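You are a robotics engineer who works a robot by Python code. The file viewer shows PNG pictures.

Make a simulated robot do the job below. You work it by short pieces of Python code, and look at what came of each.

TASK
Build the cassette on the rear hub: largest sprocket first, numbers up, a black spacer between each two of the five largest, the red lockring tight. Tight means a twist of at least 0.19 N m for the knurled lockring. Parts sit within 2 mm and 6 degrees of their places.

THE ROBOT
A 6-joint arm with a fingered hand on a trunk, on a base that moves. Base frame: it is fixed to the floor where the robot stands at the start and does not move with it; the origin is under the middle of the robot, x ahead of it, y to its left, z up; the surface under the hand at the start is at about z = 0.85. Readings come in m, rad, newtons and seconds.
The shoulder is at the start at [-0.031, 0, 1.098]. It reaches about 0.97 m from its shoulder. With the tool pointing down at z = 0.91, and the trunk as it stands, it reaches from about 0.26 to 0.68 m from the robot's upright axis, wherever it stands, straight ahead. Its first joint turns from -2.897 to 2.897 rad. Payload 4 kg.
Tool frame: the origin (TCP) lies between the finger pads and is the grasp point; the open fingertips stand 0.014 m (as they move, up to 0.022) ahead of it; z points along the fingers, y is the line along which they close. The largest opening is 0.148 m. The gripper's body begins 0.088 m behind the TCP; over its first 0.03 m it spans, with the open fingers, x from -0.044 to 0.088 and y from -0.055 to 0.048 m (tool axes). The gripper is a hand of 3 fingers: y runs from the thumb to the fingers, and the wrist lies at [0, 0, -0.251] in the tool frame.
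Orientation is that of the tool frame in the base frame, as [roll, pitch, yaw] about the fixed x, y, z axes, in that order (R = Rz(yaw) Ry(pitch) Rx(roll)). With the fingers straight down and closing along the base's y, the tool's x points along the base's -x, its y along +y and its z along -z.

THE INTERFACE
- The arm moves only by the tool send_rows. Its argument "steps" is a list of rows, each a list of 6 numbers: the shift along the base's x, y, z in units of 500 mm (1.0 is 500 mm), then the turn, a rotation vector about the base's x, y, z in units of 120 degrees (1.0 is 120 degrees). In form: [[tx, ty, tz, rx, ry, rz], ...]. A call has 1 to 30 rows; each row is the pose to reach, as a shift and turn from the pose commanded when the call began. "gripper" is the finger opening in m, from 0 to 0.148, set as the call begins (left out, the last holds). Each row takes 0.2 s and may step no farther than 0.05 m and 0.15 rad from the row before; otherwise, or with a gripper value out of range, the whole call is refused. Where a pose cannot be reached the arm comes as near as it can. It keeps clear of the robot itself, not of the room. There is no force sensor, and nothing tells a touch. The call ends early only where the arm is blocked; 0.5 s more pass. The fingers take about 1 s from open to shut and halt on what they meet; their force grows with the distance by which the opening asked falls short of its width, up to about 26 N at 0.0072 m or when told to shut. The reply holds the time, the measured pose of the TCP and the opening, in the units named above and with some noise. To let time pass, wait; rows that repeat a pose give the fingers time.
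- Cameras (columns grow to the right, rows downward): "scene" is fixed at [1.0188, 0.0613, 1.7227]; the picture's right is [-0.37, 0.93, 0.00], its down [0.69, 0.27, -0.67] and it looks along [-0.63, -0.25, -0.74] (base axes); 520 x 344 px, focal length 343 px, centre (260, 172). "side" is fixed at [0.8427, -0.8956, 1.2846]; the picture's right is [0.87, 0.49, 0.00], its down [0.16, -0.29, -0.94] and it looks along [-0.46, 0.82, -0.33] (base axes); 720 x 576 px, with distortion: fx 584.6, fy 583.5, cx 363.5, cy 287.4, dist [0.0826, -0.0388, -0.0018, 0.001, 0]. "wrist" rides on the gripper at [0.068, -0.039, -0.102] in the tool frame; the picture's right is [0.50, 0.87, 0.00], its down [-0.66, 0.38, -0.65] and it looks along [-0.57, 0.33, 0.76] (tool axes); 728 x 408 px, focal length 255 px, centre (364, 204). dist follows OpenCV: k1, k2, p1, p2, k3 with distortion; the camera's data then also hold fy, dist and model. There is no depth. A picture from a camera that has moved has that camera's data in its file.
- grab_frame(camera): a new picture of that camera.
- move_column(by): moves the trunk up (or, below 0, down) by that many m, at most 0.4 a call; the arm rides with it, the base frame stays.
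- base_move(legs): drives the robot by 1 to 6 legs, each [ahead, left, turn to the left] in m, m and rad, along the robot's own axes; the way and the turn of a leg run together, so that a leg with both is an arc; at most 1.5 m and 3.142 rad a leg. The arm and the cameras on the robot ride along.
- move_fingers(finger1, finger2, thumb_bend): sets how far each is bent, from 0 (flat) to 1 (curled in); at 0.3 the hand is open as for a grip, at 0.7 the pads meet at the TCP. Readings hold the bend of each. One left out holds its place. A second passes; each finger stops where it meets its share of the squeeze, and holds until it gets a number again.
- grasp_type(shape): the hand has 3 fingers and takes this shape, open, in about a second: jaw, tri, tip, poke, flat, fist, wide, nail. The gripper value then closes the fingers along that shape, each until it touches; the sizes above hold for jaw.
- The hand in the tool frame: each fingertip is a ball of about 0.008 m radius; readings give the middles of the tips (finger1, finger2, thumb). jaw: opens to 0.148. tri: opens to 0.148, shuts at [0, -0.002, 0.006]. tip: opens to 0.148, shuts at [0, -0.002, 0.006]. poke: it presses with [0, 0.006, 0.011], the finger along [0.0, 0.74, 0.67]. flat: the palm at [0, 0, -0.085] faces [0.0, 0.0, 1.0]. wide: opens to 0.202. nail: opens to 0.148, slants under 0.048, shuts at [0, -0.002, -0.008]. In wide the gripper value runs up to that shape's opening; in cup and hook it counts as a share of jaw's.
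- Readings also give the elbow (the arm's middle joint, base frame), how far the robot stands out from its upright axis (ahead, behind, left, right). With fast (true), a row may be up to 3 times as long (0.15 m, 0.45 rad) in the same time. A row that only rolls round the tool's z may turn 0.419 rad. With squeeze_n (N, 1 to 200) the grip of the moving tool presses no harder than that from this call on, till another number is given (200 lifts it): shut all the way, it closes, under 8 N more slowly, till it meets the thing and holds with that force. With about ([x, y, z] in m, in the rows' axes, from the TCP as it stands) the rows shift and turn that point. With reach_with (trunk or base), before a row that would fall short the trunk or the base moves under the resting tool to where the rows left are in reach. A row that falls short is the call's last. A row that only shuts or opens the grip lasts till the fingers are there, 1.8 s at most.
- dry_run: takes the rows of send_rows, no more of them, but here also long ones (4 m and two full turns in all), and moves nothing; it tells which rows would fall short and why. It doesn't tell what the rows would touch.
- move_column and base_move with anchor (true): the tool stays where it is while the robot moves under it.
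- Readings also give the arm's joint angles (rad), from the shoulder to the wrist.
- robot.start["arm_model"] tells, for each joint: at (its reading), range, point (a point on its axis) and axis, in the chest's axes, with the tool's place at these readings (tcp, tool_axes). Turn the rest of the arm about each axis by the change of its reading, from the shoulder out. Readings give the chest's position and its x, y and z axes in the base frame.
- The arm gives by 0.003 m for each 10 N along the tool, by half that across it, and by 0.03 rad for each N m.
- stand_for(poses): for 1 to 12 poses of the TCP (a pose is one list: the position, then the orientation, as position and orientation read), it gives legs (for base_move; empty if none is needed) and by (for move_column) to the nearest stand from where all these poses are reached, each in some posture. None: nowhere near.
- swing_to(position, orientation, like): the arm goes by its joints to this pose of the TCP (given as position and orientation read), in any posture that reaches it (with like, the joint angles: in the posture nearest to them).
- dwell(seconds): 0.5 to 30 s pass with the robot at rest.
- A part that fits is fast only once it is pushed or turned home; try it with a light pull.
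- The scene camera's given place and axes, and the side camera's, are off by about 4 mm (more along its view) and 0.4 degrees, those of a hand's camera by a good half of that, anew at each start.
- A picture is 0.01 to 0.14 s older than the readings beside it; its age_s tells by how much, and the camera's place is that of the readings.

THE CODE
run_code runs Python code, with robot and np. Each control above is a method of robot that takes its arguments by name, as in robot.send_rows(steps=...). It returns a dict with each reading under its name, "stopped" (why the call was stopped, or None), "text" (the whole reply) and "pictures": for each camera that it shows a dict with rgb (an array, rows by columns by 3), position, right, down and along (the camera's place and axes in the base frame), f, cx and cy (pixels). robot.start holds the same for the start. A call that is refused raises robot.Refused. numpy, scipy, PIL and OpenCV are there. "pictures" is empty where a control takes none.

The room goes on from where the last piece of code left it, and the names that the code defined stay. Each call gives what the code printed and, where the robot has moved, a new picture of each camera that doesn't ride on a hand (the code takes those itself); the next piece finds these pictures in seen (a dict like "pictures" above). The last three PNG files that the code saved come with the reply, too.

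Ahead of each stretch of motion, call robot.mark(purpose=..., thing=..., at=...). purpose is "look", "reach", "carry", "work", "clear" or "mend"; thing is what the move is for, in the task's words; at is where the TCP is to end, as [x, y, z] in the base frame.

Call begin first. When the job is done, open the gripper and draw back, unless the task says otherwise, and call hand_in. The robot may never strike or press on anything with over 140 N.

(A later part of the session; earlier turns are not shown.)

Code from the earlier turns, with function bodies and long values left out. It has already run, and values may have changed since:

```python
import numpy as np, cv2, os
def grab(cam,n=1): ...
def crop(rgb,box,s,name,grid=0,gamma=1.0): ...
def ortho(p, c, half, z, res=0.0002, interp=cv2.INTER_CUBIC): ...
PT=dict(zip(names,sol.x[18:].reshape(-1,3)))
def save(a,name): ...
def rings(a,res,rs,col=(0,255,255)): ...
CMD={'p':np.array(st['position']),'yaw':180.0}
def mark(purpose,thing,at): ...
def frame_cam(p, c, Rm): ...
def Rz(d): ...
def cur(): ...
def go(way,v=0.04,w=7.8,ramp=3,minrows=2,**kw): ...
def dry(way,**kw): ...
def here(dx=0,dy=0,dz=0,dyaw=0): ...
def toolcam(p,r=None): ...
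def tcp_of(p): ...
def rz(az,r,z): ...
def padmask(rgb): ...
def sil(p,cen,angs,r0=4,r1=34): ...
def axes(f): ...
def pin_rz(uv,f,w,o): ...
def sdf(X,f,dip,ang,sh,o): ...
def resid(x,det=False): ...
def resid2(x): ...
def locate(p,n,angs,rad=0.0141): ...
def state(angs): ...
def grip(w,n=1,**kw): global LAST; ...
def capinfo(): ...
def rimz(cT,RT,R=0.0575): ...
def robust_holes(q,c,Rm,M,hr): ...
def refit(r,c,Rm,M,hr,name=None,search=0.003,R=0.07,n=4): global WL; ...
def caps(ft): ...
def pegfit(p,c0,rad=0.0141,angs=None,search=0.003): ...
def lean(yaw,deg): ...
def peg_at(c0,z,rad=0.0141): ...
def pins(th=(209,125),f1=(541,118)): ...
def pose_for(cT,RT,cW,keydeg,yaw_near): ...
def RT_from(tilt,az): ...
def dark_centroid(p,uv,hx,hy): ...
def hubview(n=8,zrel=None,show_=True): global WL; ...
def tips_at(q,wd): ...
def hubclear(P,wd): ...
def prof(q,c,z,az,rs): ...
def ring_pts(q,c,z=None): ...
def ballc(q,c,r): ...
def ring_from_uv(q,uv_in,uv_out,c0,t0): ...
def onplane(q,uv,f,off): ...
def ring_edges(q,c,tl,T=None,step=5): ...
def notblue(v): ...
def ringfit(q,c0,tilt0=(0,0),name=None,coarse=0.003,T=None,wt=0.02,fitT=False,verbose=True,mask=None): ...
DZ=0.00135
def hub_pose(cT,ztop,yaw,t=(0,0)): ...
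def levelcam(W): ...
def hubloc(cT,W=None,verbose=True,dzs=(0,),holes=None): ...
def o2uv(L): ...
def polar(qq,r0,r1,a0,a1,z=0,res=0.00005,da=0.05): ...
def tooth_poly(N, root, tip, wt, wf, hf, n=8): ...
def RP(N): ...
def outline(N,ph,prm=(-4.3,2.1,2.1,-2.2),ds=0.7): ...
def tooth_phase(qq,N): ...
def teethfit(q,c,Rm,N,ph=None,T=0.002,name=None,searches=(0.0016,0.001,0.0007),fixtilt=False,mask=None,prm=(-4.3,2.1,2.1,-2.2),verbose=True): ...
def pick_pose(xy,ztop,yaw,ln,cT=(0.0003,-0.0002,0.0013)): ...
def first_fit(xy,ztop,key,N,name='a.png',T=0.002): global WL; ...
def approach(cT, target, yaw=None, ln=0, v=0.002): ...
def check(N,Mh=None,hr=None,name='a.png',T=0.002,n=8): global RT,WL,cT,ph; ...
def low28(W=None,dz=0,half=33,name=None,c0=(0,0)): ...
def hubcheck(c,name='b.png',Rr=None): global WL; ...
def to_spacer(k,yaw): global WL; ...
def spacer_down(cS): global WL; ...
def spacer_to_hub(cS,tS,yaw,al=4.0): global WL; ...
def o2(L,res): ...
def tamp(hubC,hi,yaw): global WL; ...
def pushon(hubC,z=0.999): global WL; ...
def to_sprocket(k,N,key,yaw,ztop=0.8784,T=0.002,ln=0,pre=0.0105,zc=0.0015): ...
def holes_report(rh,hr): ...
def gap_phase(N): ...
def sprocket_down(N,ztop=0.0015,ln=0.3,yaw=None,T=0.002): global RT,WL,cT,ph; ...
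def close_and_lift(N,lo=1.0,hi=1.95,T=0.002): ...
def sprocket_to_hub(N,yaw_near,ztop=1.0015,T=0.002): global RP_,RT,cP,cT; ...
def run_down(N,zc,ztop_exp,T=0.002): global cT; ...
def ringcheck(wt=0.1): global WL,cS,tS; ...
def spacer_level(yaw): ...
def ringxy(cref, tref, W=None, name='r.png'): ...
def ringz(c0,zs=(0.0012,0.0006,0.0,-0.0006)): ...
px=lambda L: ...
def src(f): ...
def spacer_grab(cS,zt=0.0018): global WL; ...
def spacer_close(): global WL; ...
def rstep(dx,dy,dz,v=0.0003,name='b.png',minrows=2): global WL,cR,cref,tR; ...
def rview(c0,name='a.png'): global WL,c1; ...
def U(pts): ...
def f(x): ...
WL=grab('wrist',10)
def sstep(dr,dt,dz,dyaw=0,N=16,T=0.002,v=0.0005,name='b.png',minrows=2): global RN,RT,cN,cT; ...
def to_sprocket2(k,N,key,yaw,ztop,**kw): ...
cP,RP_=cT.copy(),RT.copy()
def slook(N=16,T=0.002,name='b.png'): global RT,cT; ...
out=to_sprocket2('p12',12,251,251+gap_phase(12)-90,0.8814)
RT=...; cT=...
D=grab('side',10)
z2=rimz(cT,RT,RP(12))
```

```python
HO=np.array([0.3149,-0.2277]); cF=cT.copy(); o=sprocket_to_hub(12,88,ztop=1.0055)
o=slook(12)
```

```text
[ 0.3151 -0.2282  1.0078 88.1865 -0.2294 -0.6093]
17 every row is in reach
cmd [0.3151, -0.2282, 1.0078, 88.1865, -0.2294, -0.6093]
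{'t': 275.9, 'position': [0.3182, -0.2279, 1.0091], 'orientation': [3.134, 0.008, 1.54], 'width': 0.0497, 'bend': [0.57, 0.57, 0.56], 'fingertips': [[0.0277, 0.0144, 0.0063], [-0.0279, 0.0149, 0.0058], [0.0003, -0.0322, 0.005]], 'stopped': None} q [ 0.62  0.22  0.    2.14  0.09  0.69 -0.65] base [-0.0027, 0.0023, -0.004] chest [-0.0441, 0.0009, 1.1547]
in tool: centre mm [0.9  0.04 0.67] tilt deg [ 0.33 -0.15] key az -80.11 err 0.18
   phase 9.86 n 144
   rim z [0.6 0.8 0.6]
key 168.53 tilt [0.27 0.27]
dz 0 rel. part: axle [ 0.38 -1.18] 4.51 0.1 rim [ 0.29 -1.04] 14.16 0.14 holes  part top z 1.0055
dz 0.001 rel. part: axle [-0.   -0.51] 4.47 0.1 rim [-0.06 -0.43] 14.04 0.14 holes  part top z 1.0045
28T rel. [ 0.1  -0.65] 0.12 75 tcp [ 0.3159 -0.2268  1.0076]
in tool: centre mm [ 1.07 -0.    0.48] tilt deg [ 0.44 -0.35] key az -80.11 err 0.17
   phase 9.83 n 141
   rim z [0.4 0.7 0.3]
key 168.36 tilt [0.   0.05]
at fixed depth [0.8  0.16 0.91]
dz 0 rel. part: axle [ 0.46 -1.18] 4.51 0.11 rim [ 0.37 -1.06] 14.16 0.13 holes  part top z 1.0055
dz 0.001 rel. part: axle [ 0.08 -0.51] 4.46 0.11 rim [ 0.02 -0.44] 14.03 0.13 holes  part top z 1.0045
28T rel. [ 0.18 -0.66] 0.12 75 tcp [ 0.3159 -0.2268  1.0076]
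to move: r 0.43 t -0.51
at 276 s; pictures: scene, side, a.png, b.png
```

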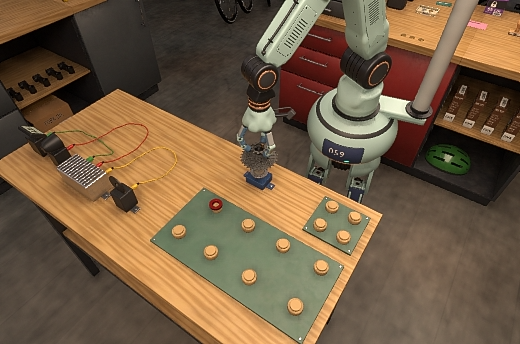

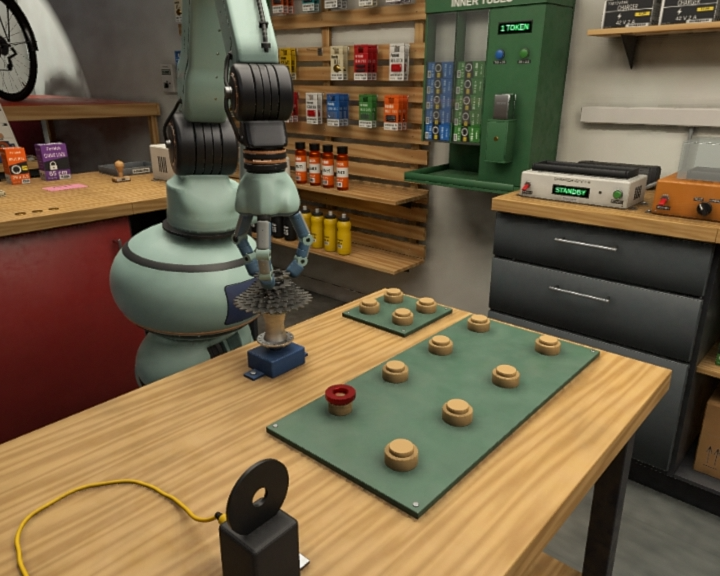

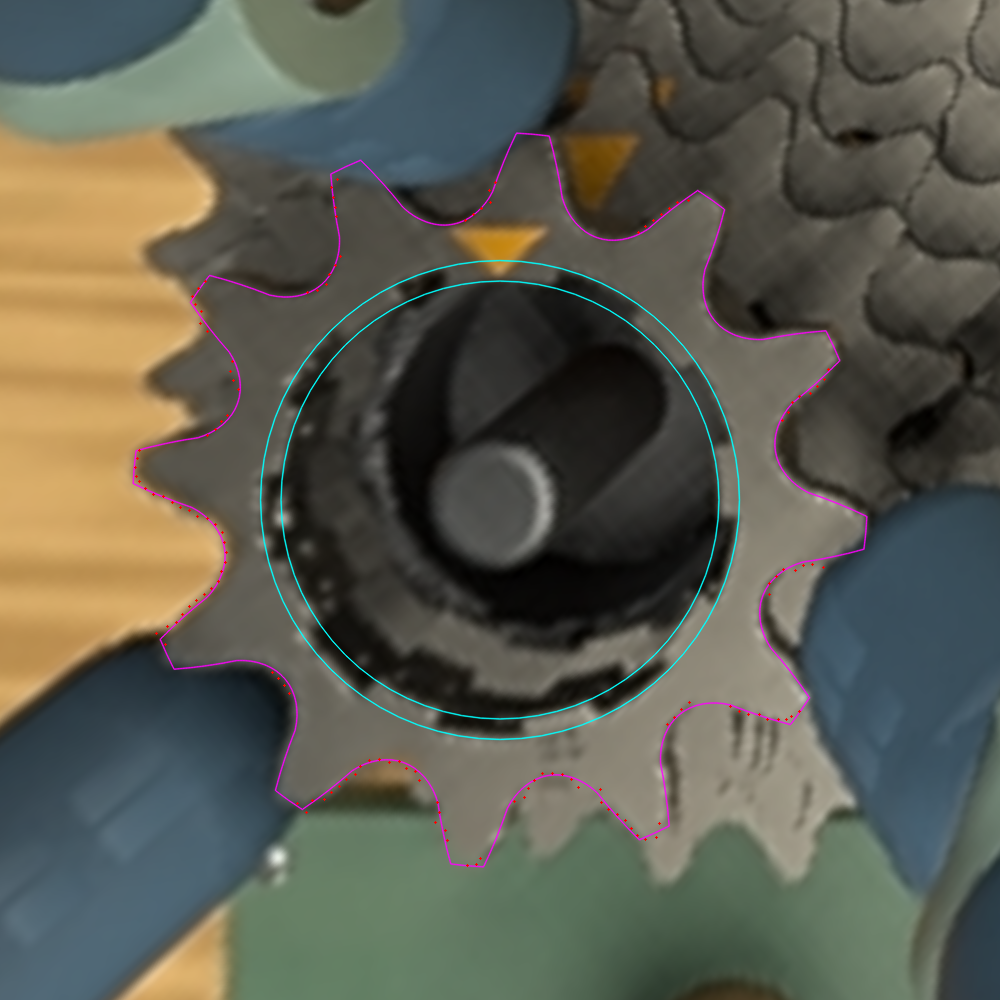

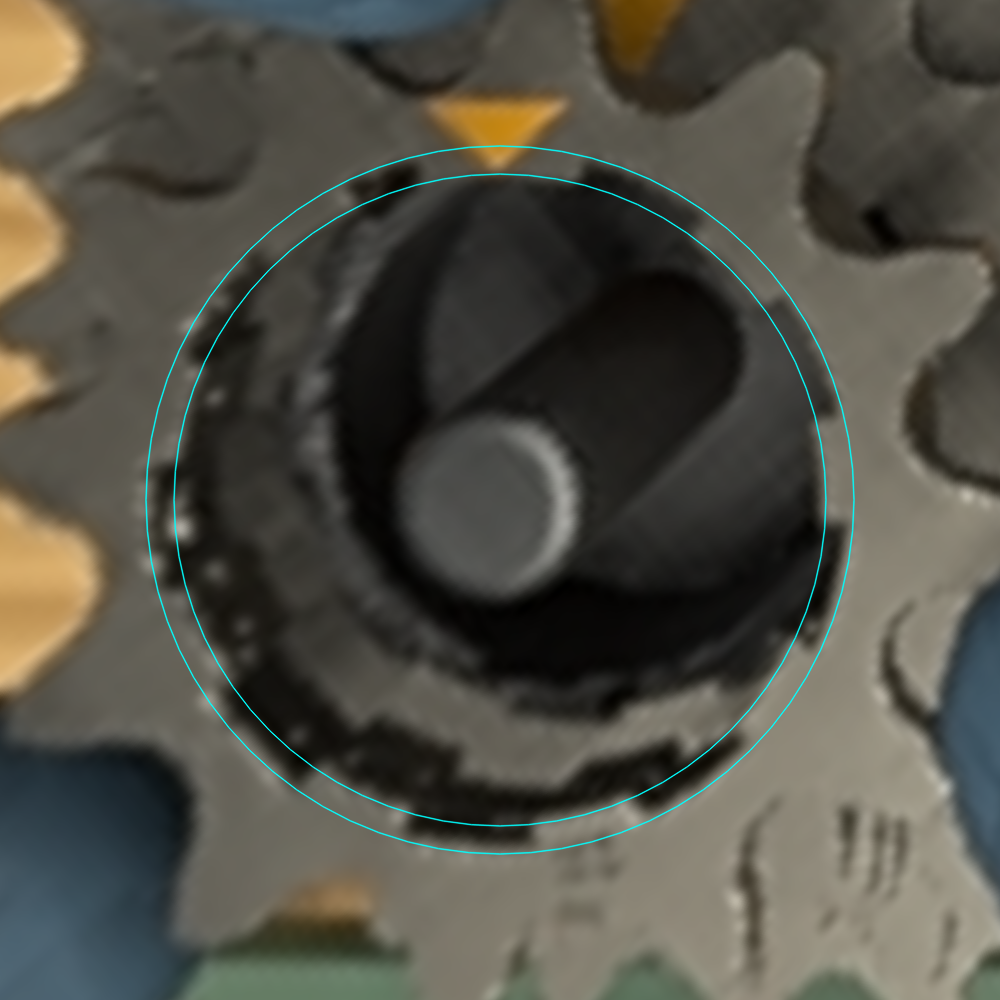

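```python
o=sstep(0.25,-0.3,-2.0,0,N=12,v=0.0007)
```

```text
cmd [0.3152, -0.2286, 1.0058, 88.1865, -0.2294, -0.6093]
{'t': 276.8, 'position': [0.3173, -0.2292, 1.0059], 'orientation': [3.135, 0.009, 1.544], 'width': 0.0497, 'bend': [0.57, 0.57, 0.56], 'fingertips': [[0.0277, 0.0144, 0.0063], [-0.0279, 0.0149, 0.0058], [0.0003, -0.0322, 0.005]], 'stopped': None} q [ 0.62  0.23  0.    2.14  0.09  0.69 -0.65] base [-0.0027, 0.0023, -0.004] chest [-0.0439, 0.0009, 1.1547]
in tool: centre mm [0.75 0.11 0.84] tilt deg [ 0.26 -0.38] key az -80.11 err 0.17
   phase 9.87 n 147
   rim z [0.8 1.  0.7]
key 168.24 tilt [0.11 0.26]
at fixed depth [0.7  0.14 0.91]
dz 0 rel. part: axle [ 0.4  -0.52] 4.51 0.11 rim [ 0.23 -0.36] 14.26 0.11 holes  part top z 1.0035
dz 0.001 rel. part: axle [0.01 0.16] 4.46 0.11 rim [-0.13  0.26] 14.12 0.11 holes  part top z 1.0025
28T rel. [0.01 0.19] 0.13 74 tcp [ 0.3177 -0.2285  1.0049]
to move: r -0.18 t 0.11
at 277 s; pictures: scene, side, b.png
```

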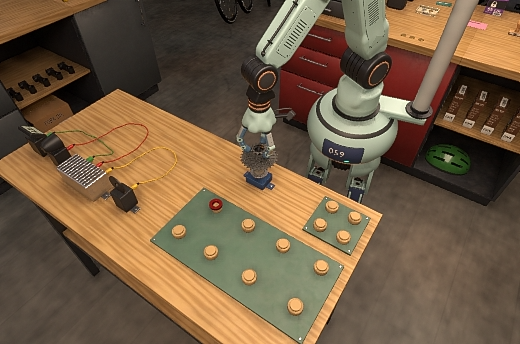

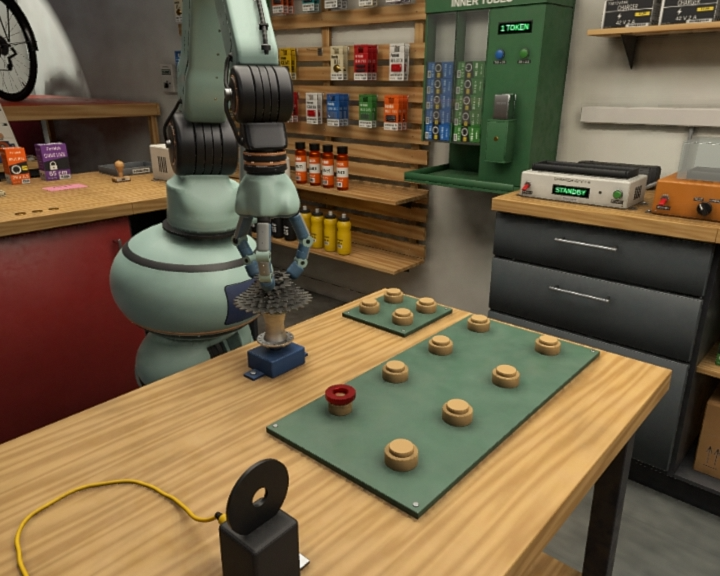

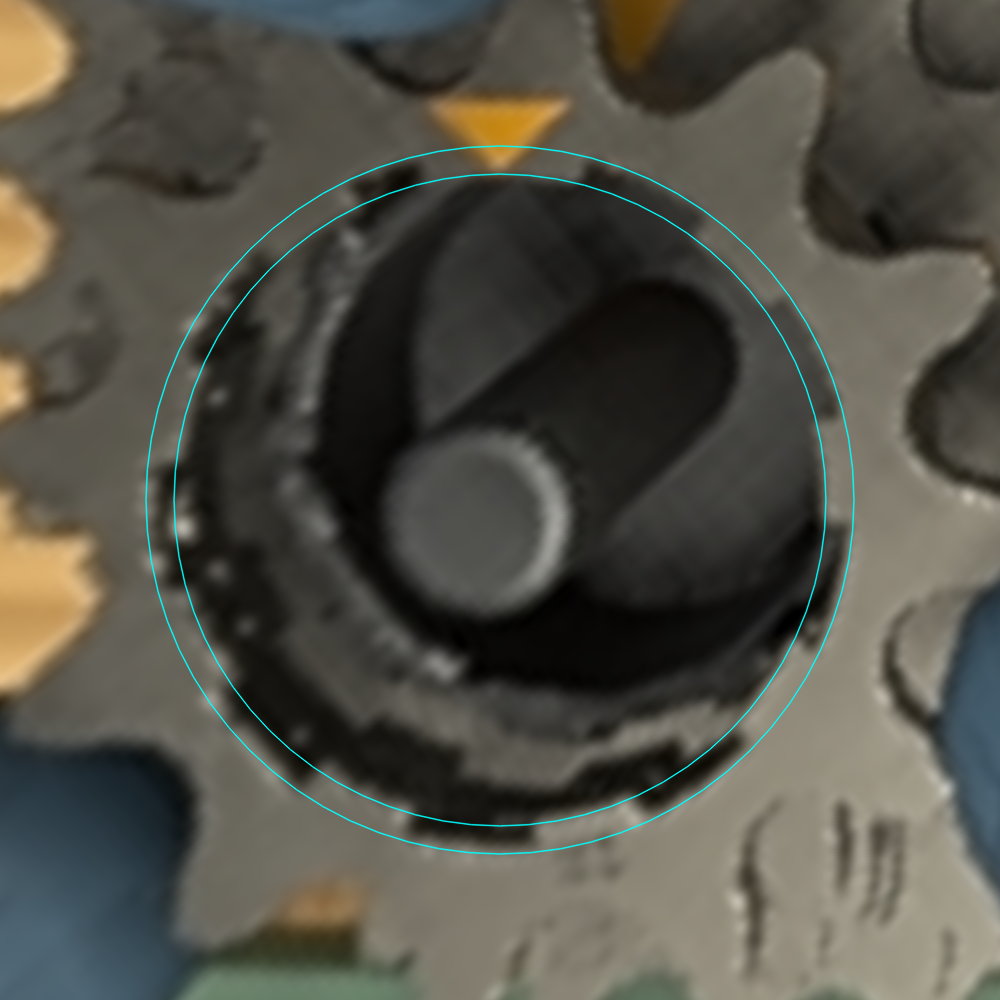

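```python
o=sstep(0.0,0.0,-2.0,0,N=12,v=0.0006)
D=grab('side',10); crop(D['rgb'],(235,255,315,315),12,'d.png',10,0.7)
```

```text
cmd [0.3152, -0.2286, 1.0038, 88.1865, -0.2294, -0.6093]
{'t': 277.7, 'position': [0.3168, -0.2297, 1.0042], 'orientation': [3.135, 0.009, 1.544], 'width': 0.0497, 'bend': [0.57, 0.57, 0.56], 'fingertips': [[0.0277, 0.0144, 0.0063], [-0.0279, 0.0149, 0.0058], [0.0003, -0.0322, 0.005]], 'stopped': None} q [ 0.62  0.23  0.    2.14  0.09  0.68 -0.65] base [-0.0027, 0.0023, -0.004] chest [-0.044, 0.0009, 1.1547]
in tool: centre mm [0.62 0.13 0.85] tilt deg [ 0.67 -0.8 ] key az -80.12 err 0.13
   phase 9.88 n 138
   rim z [0.8 1.3 0.5]
key 168.35 tilt [ 0.41 -0.22]
at fixed depth [0.58 0.15 0.91]
dz 0 rel. part: axle [ 0.28 -0.35] 4.54 0.12 rim [ 0.11 -0.16] 14.28 0.09 holes  part top z 1.0015
dz 0.001 rel. part: axle [-0.12  0.34] 4.5 0.12 rim [-0.25  0.47] 14.15 0.09 holes  part top z 1.0005
28T rel. [-0.07  0.36] 0.12 75 tcp [ 0.3168 -0.2284  1.0037]
to move: r -0.34 t 0.21
at 278 s; pictures: scene, side, b.png, d.png
```

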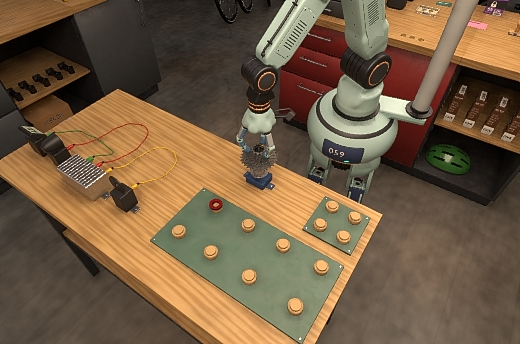

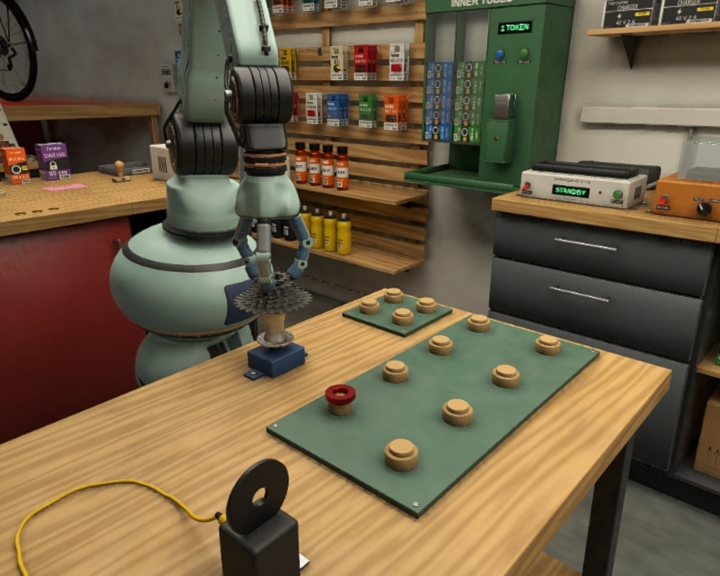

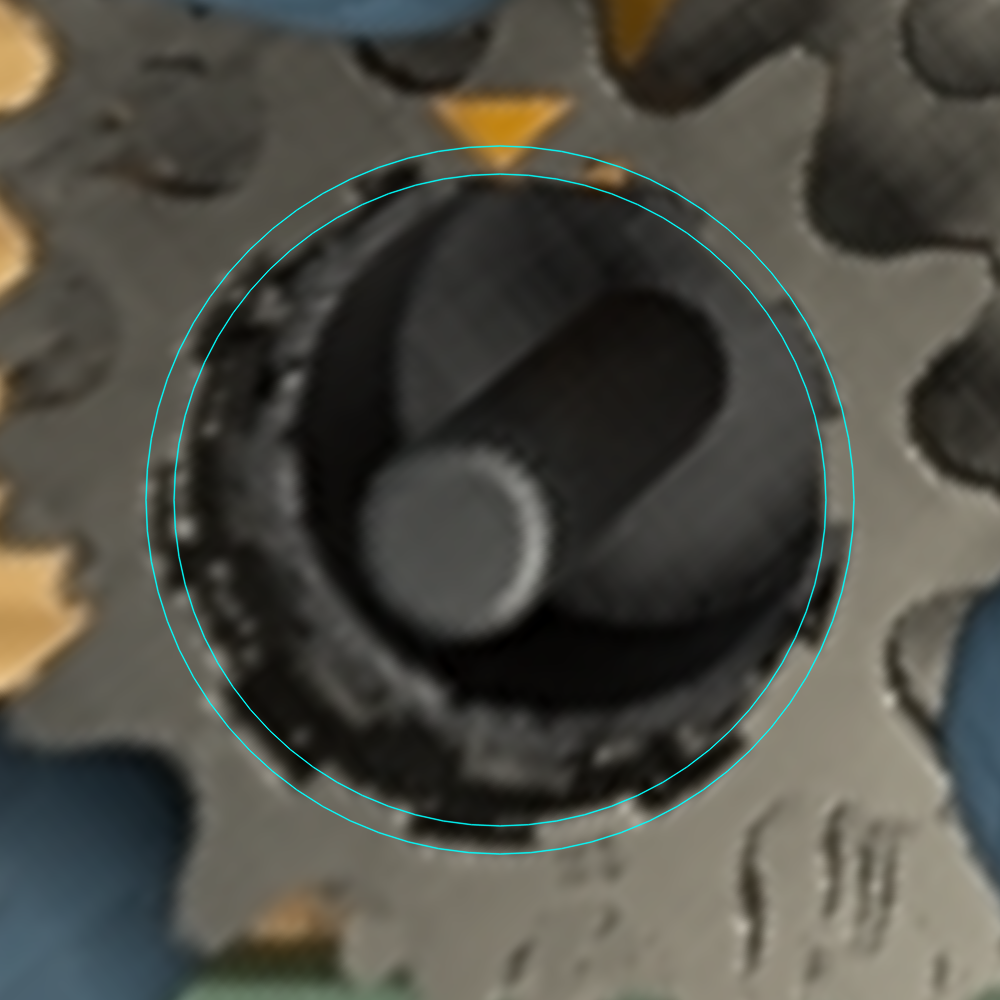

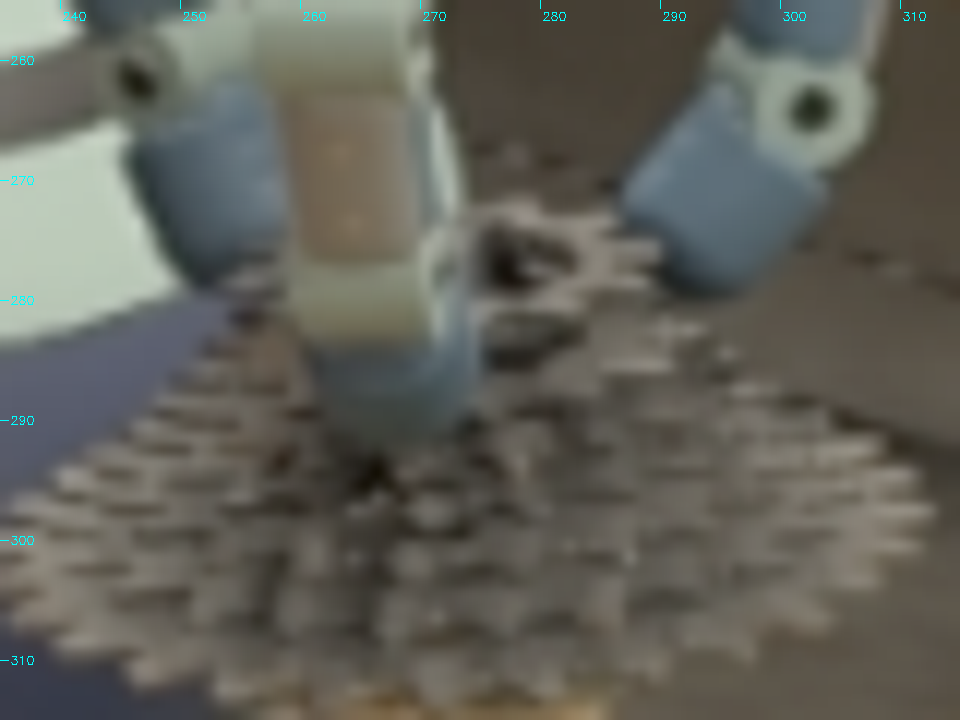

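```python
o=sstep(-0.12,0.05,-1.0,0,N=12,v=0.0004)
```

```text
cmd [0.3151, -0.2285, 1.0028, 88.1865, -0.2294, -0.6093]
{'t': 278.4, 'position': [0.3174, -0.2281, 1.0032], 'orientation': [3.133, 0.009, 1.542], 'width': 0.0497, 'bend': [0.57, 0.57, 0.56], 'fingertips': [[0.0277, 0.0144, 0.0063], [-0.0279, 0.0149, 0.0058], [0.0003, -0.0322, 0.005]], 'stopped': None} q [ 0.62  0.23  0.    2.14  0.09  0.68 -0.65] base [-0.0027, 0.0023, -0.004] chest [-0.044, 0.001, 1.1547]
in tool: centre mm [0.68 0.1  0.86] tilt deg [ 0.53 -0.82] key az -80.11 err 0.15
   phase 9.85 n 149
   rim z [0.8 1.2 0.5]
key 168.35 tilt [ 0.4  -0.08]
at fixed depth [0.64 0.12 0.91]
dz 0 rel. part: axle [ 0.33 -0.42] 4.53 0.09 rim [ 0.19 -0.13] 14.26 0.1 holes  part top z 1.0005
dz 0.001 rel. part: axle [-0.07  0.28] 4.48 0.09 rim [-0.18  0.51] 14.13 0.1 holes  part top z 0.9995
28T rel. [0.03 0.21] 0.13 76 tcp [ 0.3178 -0.2278  1.0026]
to move: r -0.18 t 0.14
at 278 s; pictures: scene, side, b.png
```

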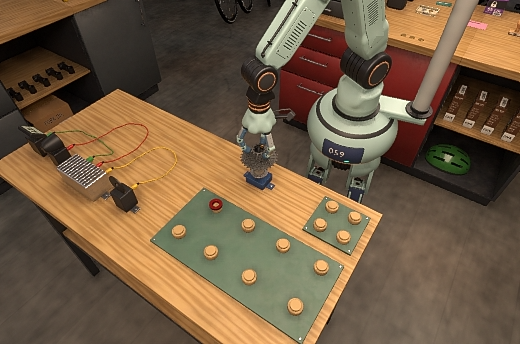

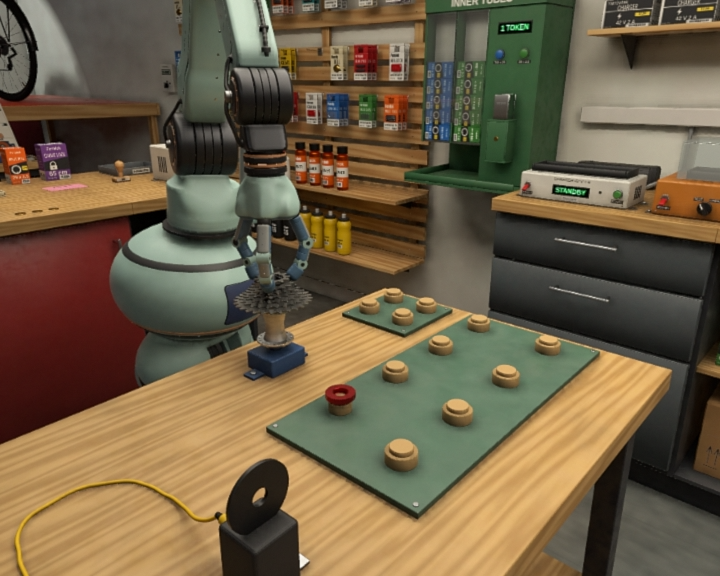

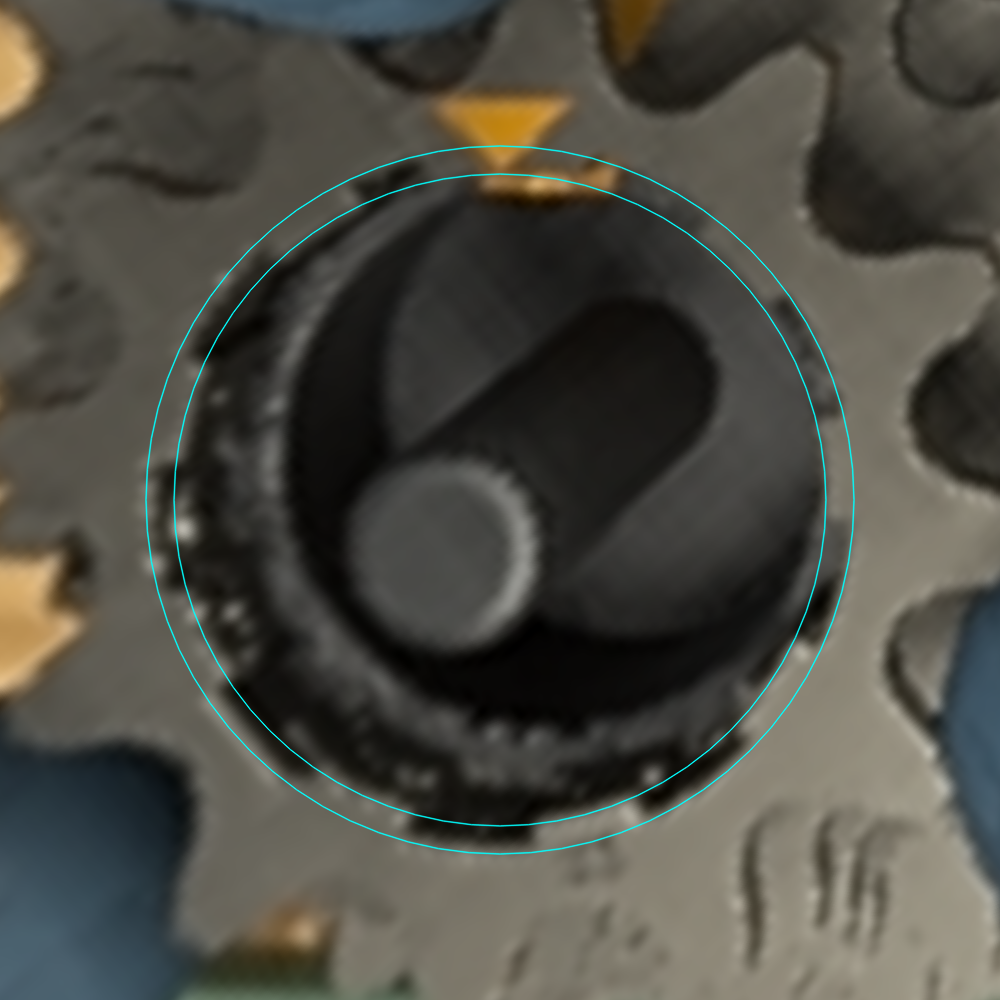

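```python
o=sstep(-0.05,0.0,-1.0,0,N=12,v=0.0004)
```

```text
cmd [0.3151, -0.2285, 1.0018, 88.1865, -0.2294, -0.6093]
{'t': 279.6, 'position': [0.3171, -0.2281, 1.0029], 'orientation': [3.132, 0.006, 1.543], 'width': 0.039, 'bend': [0.64, 0.64, 0.6], 'fingertips': [[0.0182, 0.0108, 0.0031], [-0.0181, 0.0103, 0.0039], [-0.0003, -0.022, 0.0028]], 'stopped': None} q [ 0.62  0.23  0.    2.14  0.1   0.68 -0.66] base [-0.0027, 0.0023, -0.004] chest [-0.0441, 0.0009, 1.1547]
in tool: centre mm [ 5.76 -3.   -5.51] tilt deg [ 1.45 -1.54] key az -80.11 err 0.2
   phase 10.64 n 68
   rim z [-5.7 -4.6 -6.2]
key 169.18 tilt [ 0.89 -1.15]
at fixed depth [ 1.7  -0.54  0.91]
dz 0 rel. part: axle [ 0.91 -1.05] 4.49 0.1 rim [ 1.1  -0.88] 14.12 0.14 holes  part top z 0.9995
dz 0.001 rel. part: axle [ 0.5  -0.35] 4.45 0.1 rim [ 0.72 -0.25] 13.98 0.14 holes  part top z 0.9985
28T rel. [ 0.88 -0.83] 0.14 74 tcp [ 0.3175 -0.2279  1.0021]
to move: r 1.11 t -0.27
at 280 s; pictures: scene, side, b.png
```

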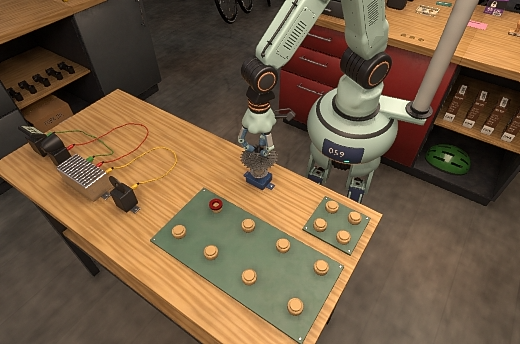

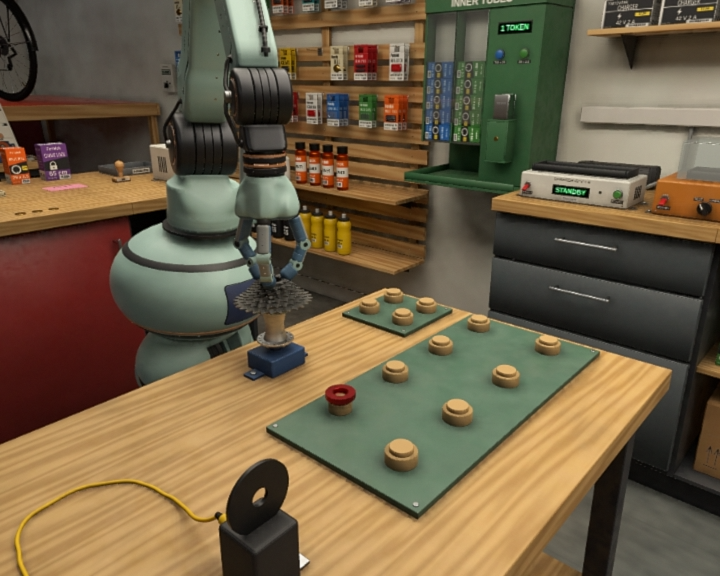

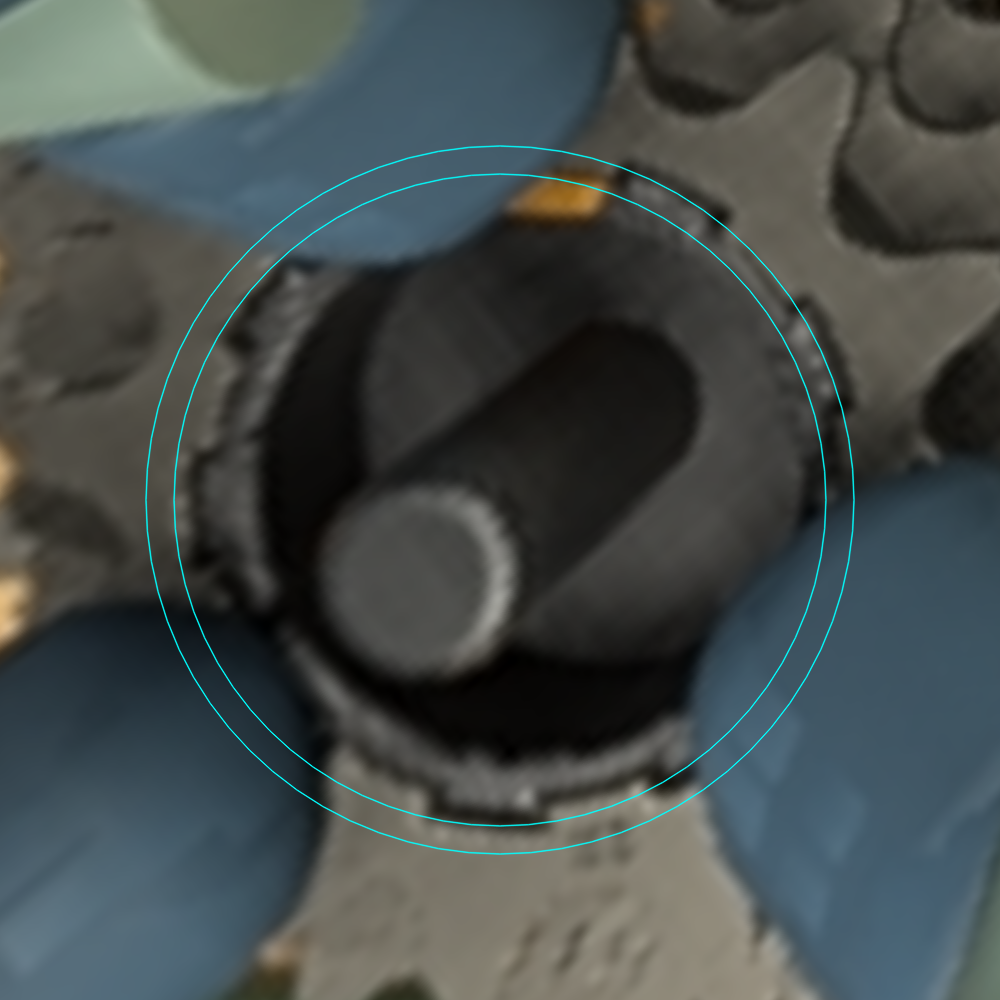

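```python
mark('clear','12T sprocket',[0.3152,-0.2283,1.02])
go([(0.3152,-0.2283,1.018,CMD['yaw'],0,0)],v=0.008,ramp=2,gripper=0.062,squeeze_n=10)
cT=np.r_[cF[:2],CMD['p'][2]-DZ-0.996]; RT=RP_.copy(); check(12,n=16)
Lq,Rm=levelcam(WL); print('top z',round((Rm@cT)[2]+CMD['p'][2]-DZ,4),'tilt',np.round(np.degrees((Rm@RT)[:2,2]),2),'key',round(np.degrees(np.arctan2(*(Rm@RT)[[1,0],0])),2)); o=hubcheck(cT,name=None)
D=grab('side',16); crop(D['rgb'],(225,255,325,325),10,'d.png',10,0.7); crop(D['rgb'],(315,375,365,425),20,'l.png',5,0.7)
```

```text
cmd [0.3152, -0.2283, 1.018, 88.1865, 0.0, 0.0]
{'t': 280.8, 'position': [0.3168, -0.2283, 1.018], 'orientation': [3.138, 0.001, 1.542], 'width': 0.063, 'bend': [0.53, 0.53, 0.53], 'fingertips': [[0.0327, 0.02, 0.006], [-0.0333, 0.0192, 0.0061], [0.0002, -0.0386, 0.0053]], 'stopped': None} q [ 0.62  0.21  0.    2.12  0.09  0.74 -0.66] base [-0.0027, 0.0023, -0.004] chest [-0.0439, 0.0009, 1.1547]
in tool: centre mm [ 0.62  0.56 19.8 ] tilt deg [-0.12 -0.72] key az -80.11 err 0.13
   phase 9.23 n 167
   rim z [20.  19.9 19.5]
top z 0.9968 tilt [0.68 0.13] key 167.74
dz 0 rel. part: axle [ 0.19 -0.56] 4.41 0.11 rim [ 0.09 -0.29] 14.37 0.08 holes  part top z 0.9968
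dz 0.001 rel. part: axle [-0.15  0.04] 4.37 0.11 rim [-0.23  0.26] 14.25 0.08 holes  part top z 0.9958
28T rel. [-0.19 -0.08] 0.13 86 tcp [ 0.3162 -0.2288  1.0178]
at 281 s; pictures: scene, side, a.png, d.png, l.png
```

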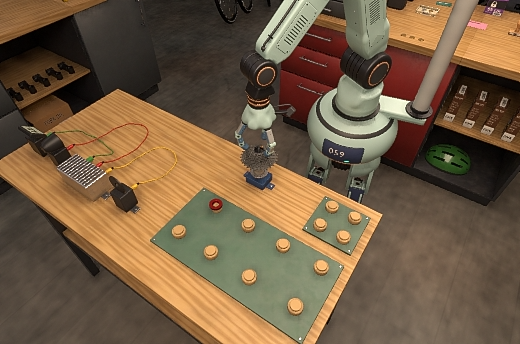

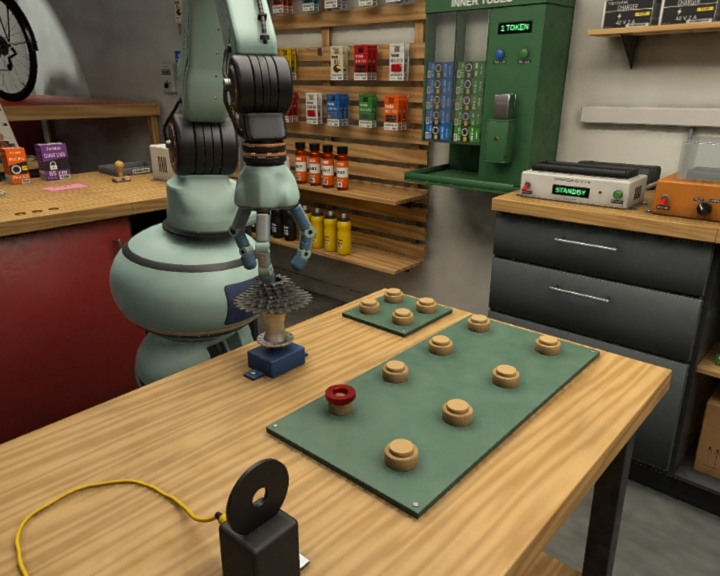

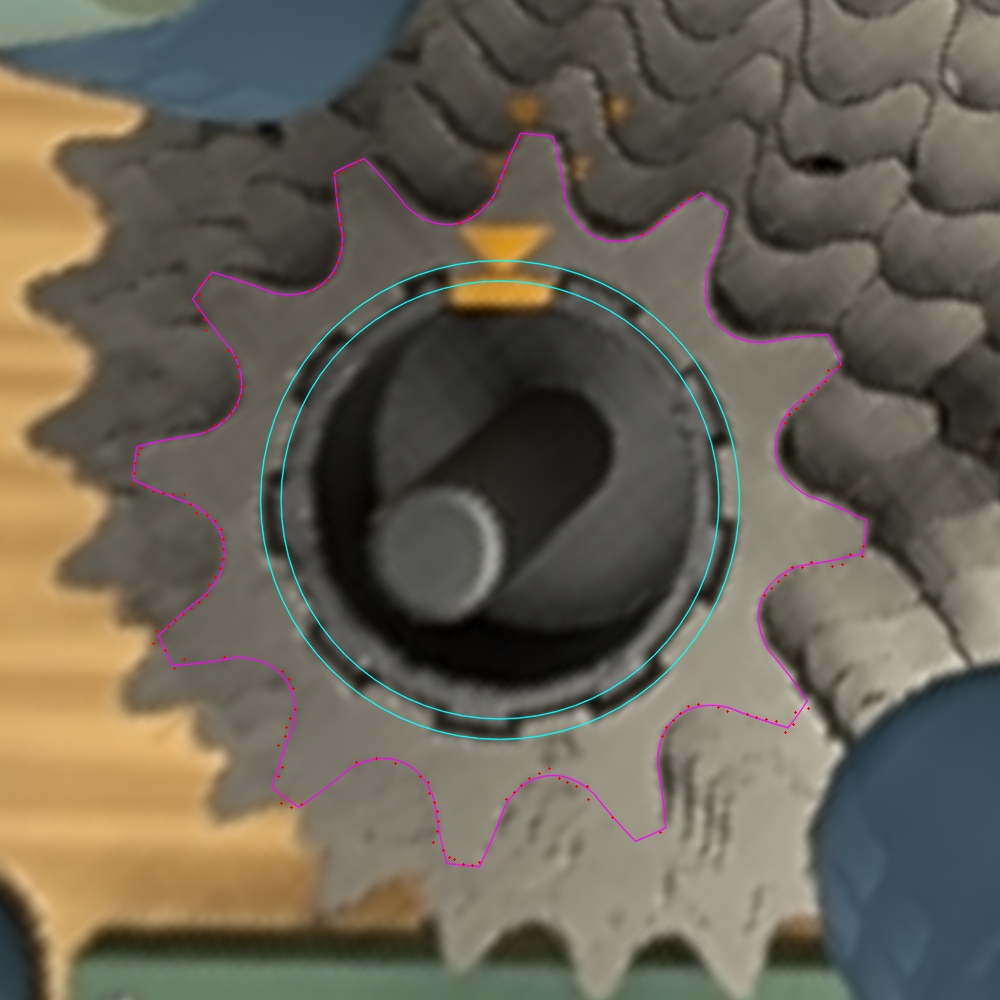

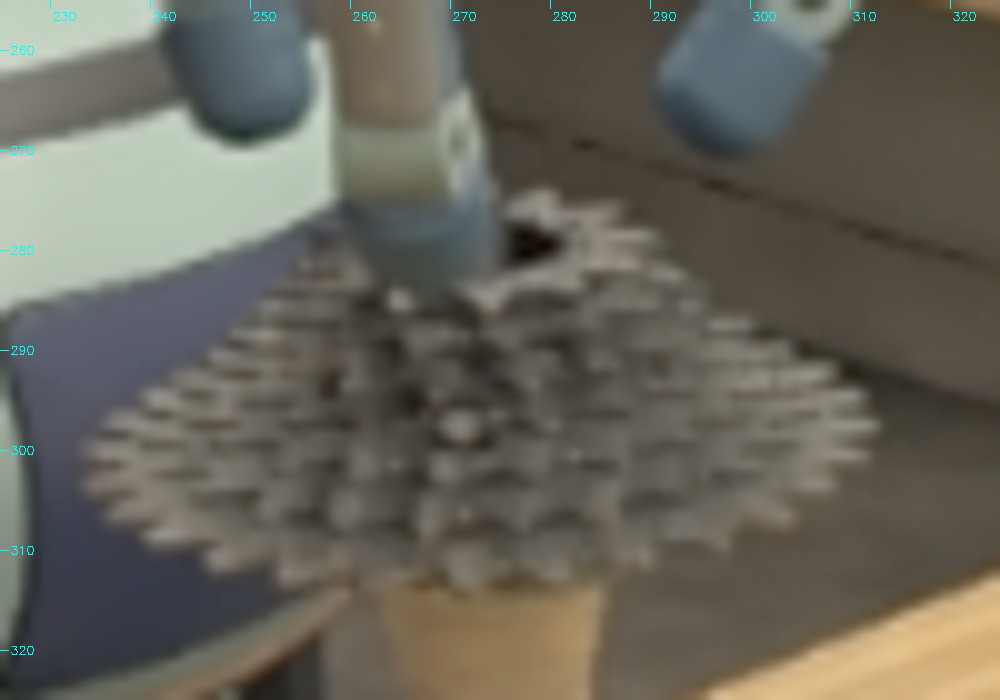

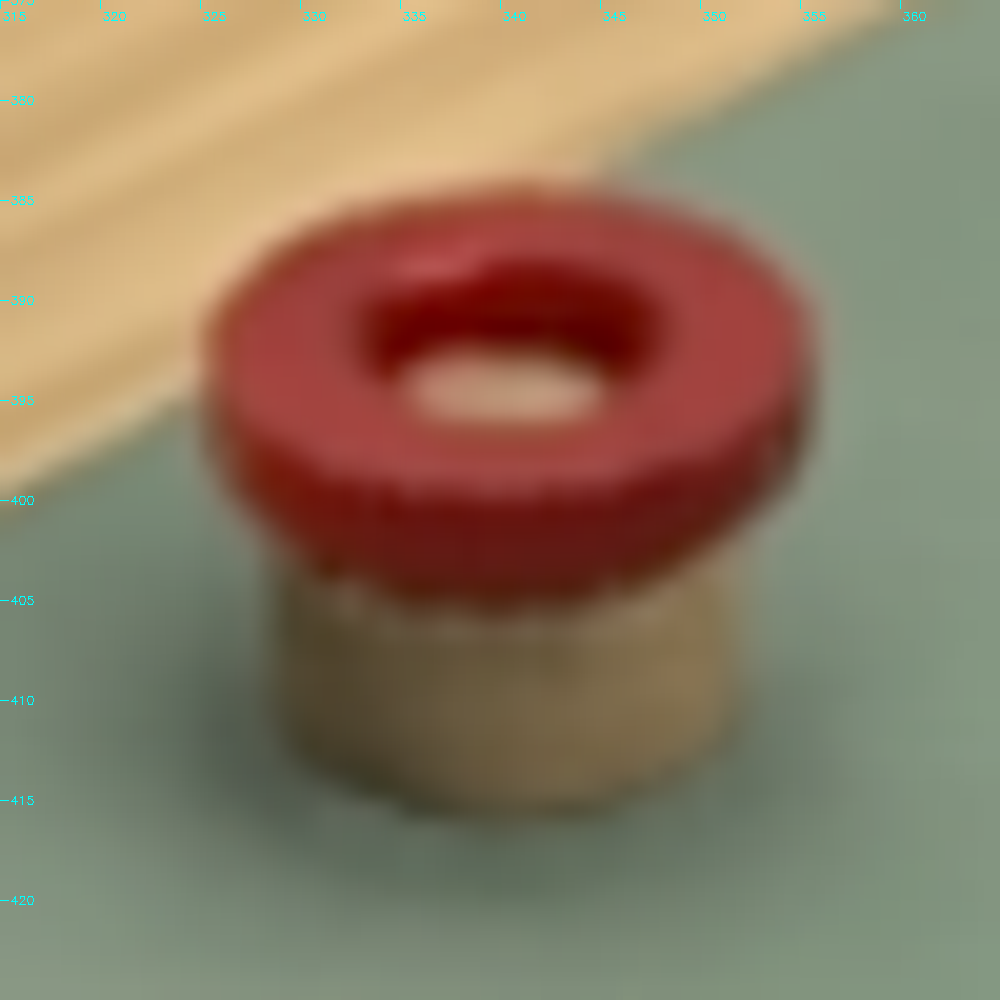

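```python
yaw=165; tg=pick_pose(PT['lock'],0.8887,yaw,0,(0.0003,0.0005,0.0004)); mark('reach','red lockring',tg)
hv=tg+[0,0,0.007,0,0,0]; c0=cur(); mid=0.6*c0+0.4*hv
way=[(c0[0]+0.01,c0[1]-0.005,1.05,c0[3]+5,0,0),(mid[0]+0.03,mid[1]-0.015,1.04,mid[3],0,0),(hv[0],hv[1],0.97,*hv[3:]),hv]
P=dry(way); print(hubclear(np.r_[[cur()],P],0.062))
r=go(way)
WL=grab('wrist',16); WH=WL; q=toolcam(WL)
save(WL['rgb'].astype(np.uint8),'w.png')
save(rings(ortho(frame_cam(q,np.array([0.0003,0.0005,0.0074]),RT_from((0,0),-30)),(0,0),0.03,0,0.00006),0.00006,[0.0105,0.021]),'a.png')
D=grab('side',16); crop(D['rgb'],(300,350,380,430),12,'d.png',10,0.7)
```

```text
14 rows every row is in reach
18.1
cmd [0.4787, -0.3047, 0.8974, 165.0, 0.0, 0.0]
{'t': 284.1, 'position': [0.48, -0.3051, 0.8975], 'orientation': [-3.141, -0.003, 2.881], 'width': 0.063, 'bend': [0.53, 0.53, 0.53], 'fingertips': [[0.034, 0.0194, 0.0062], [-0.0339, 0.0189, 0.0054], [0.0002, -0.0386, 0.0053]], 'stopped': None} q [ 0.55  0.78  0.    1.49  0.07  0.79 -1.91] base [-0.0027, 0.0023, -0.004] chest [-0.0439, 0.0009, 1.1547]
at 284 s; pictures: scene, side, w.png, a.png, d.png
```

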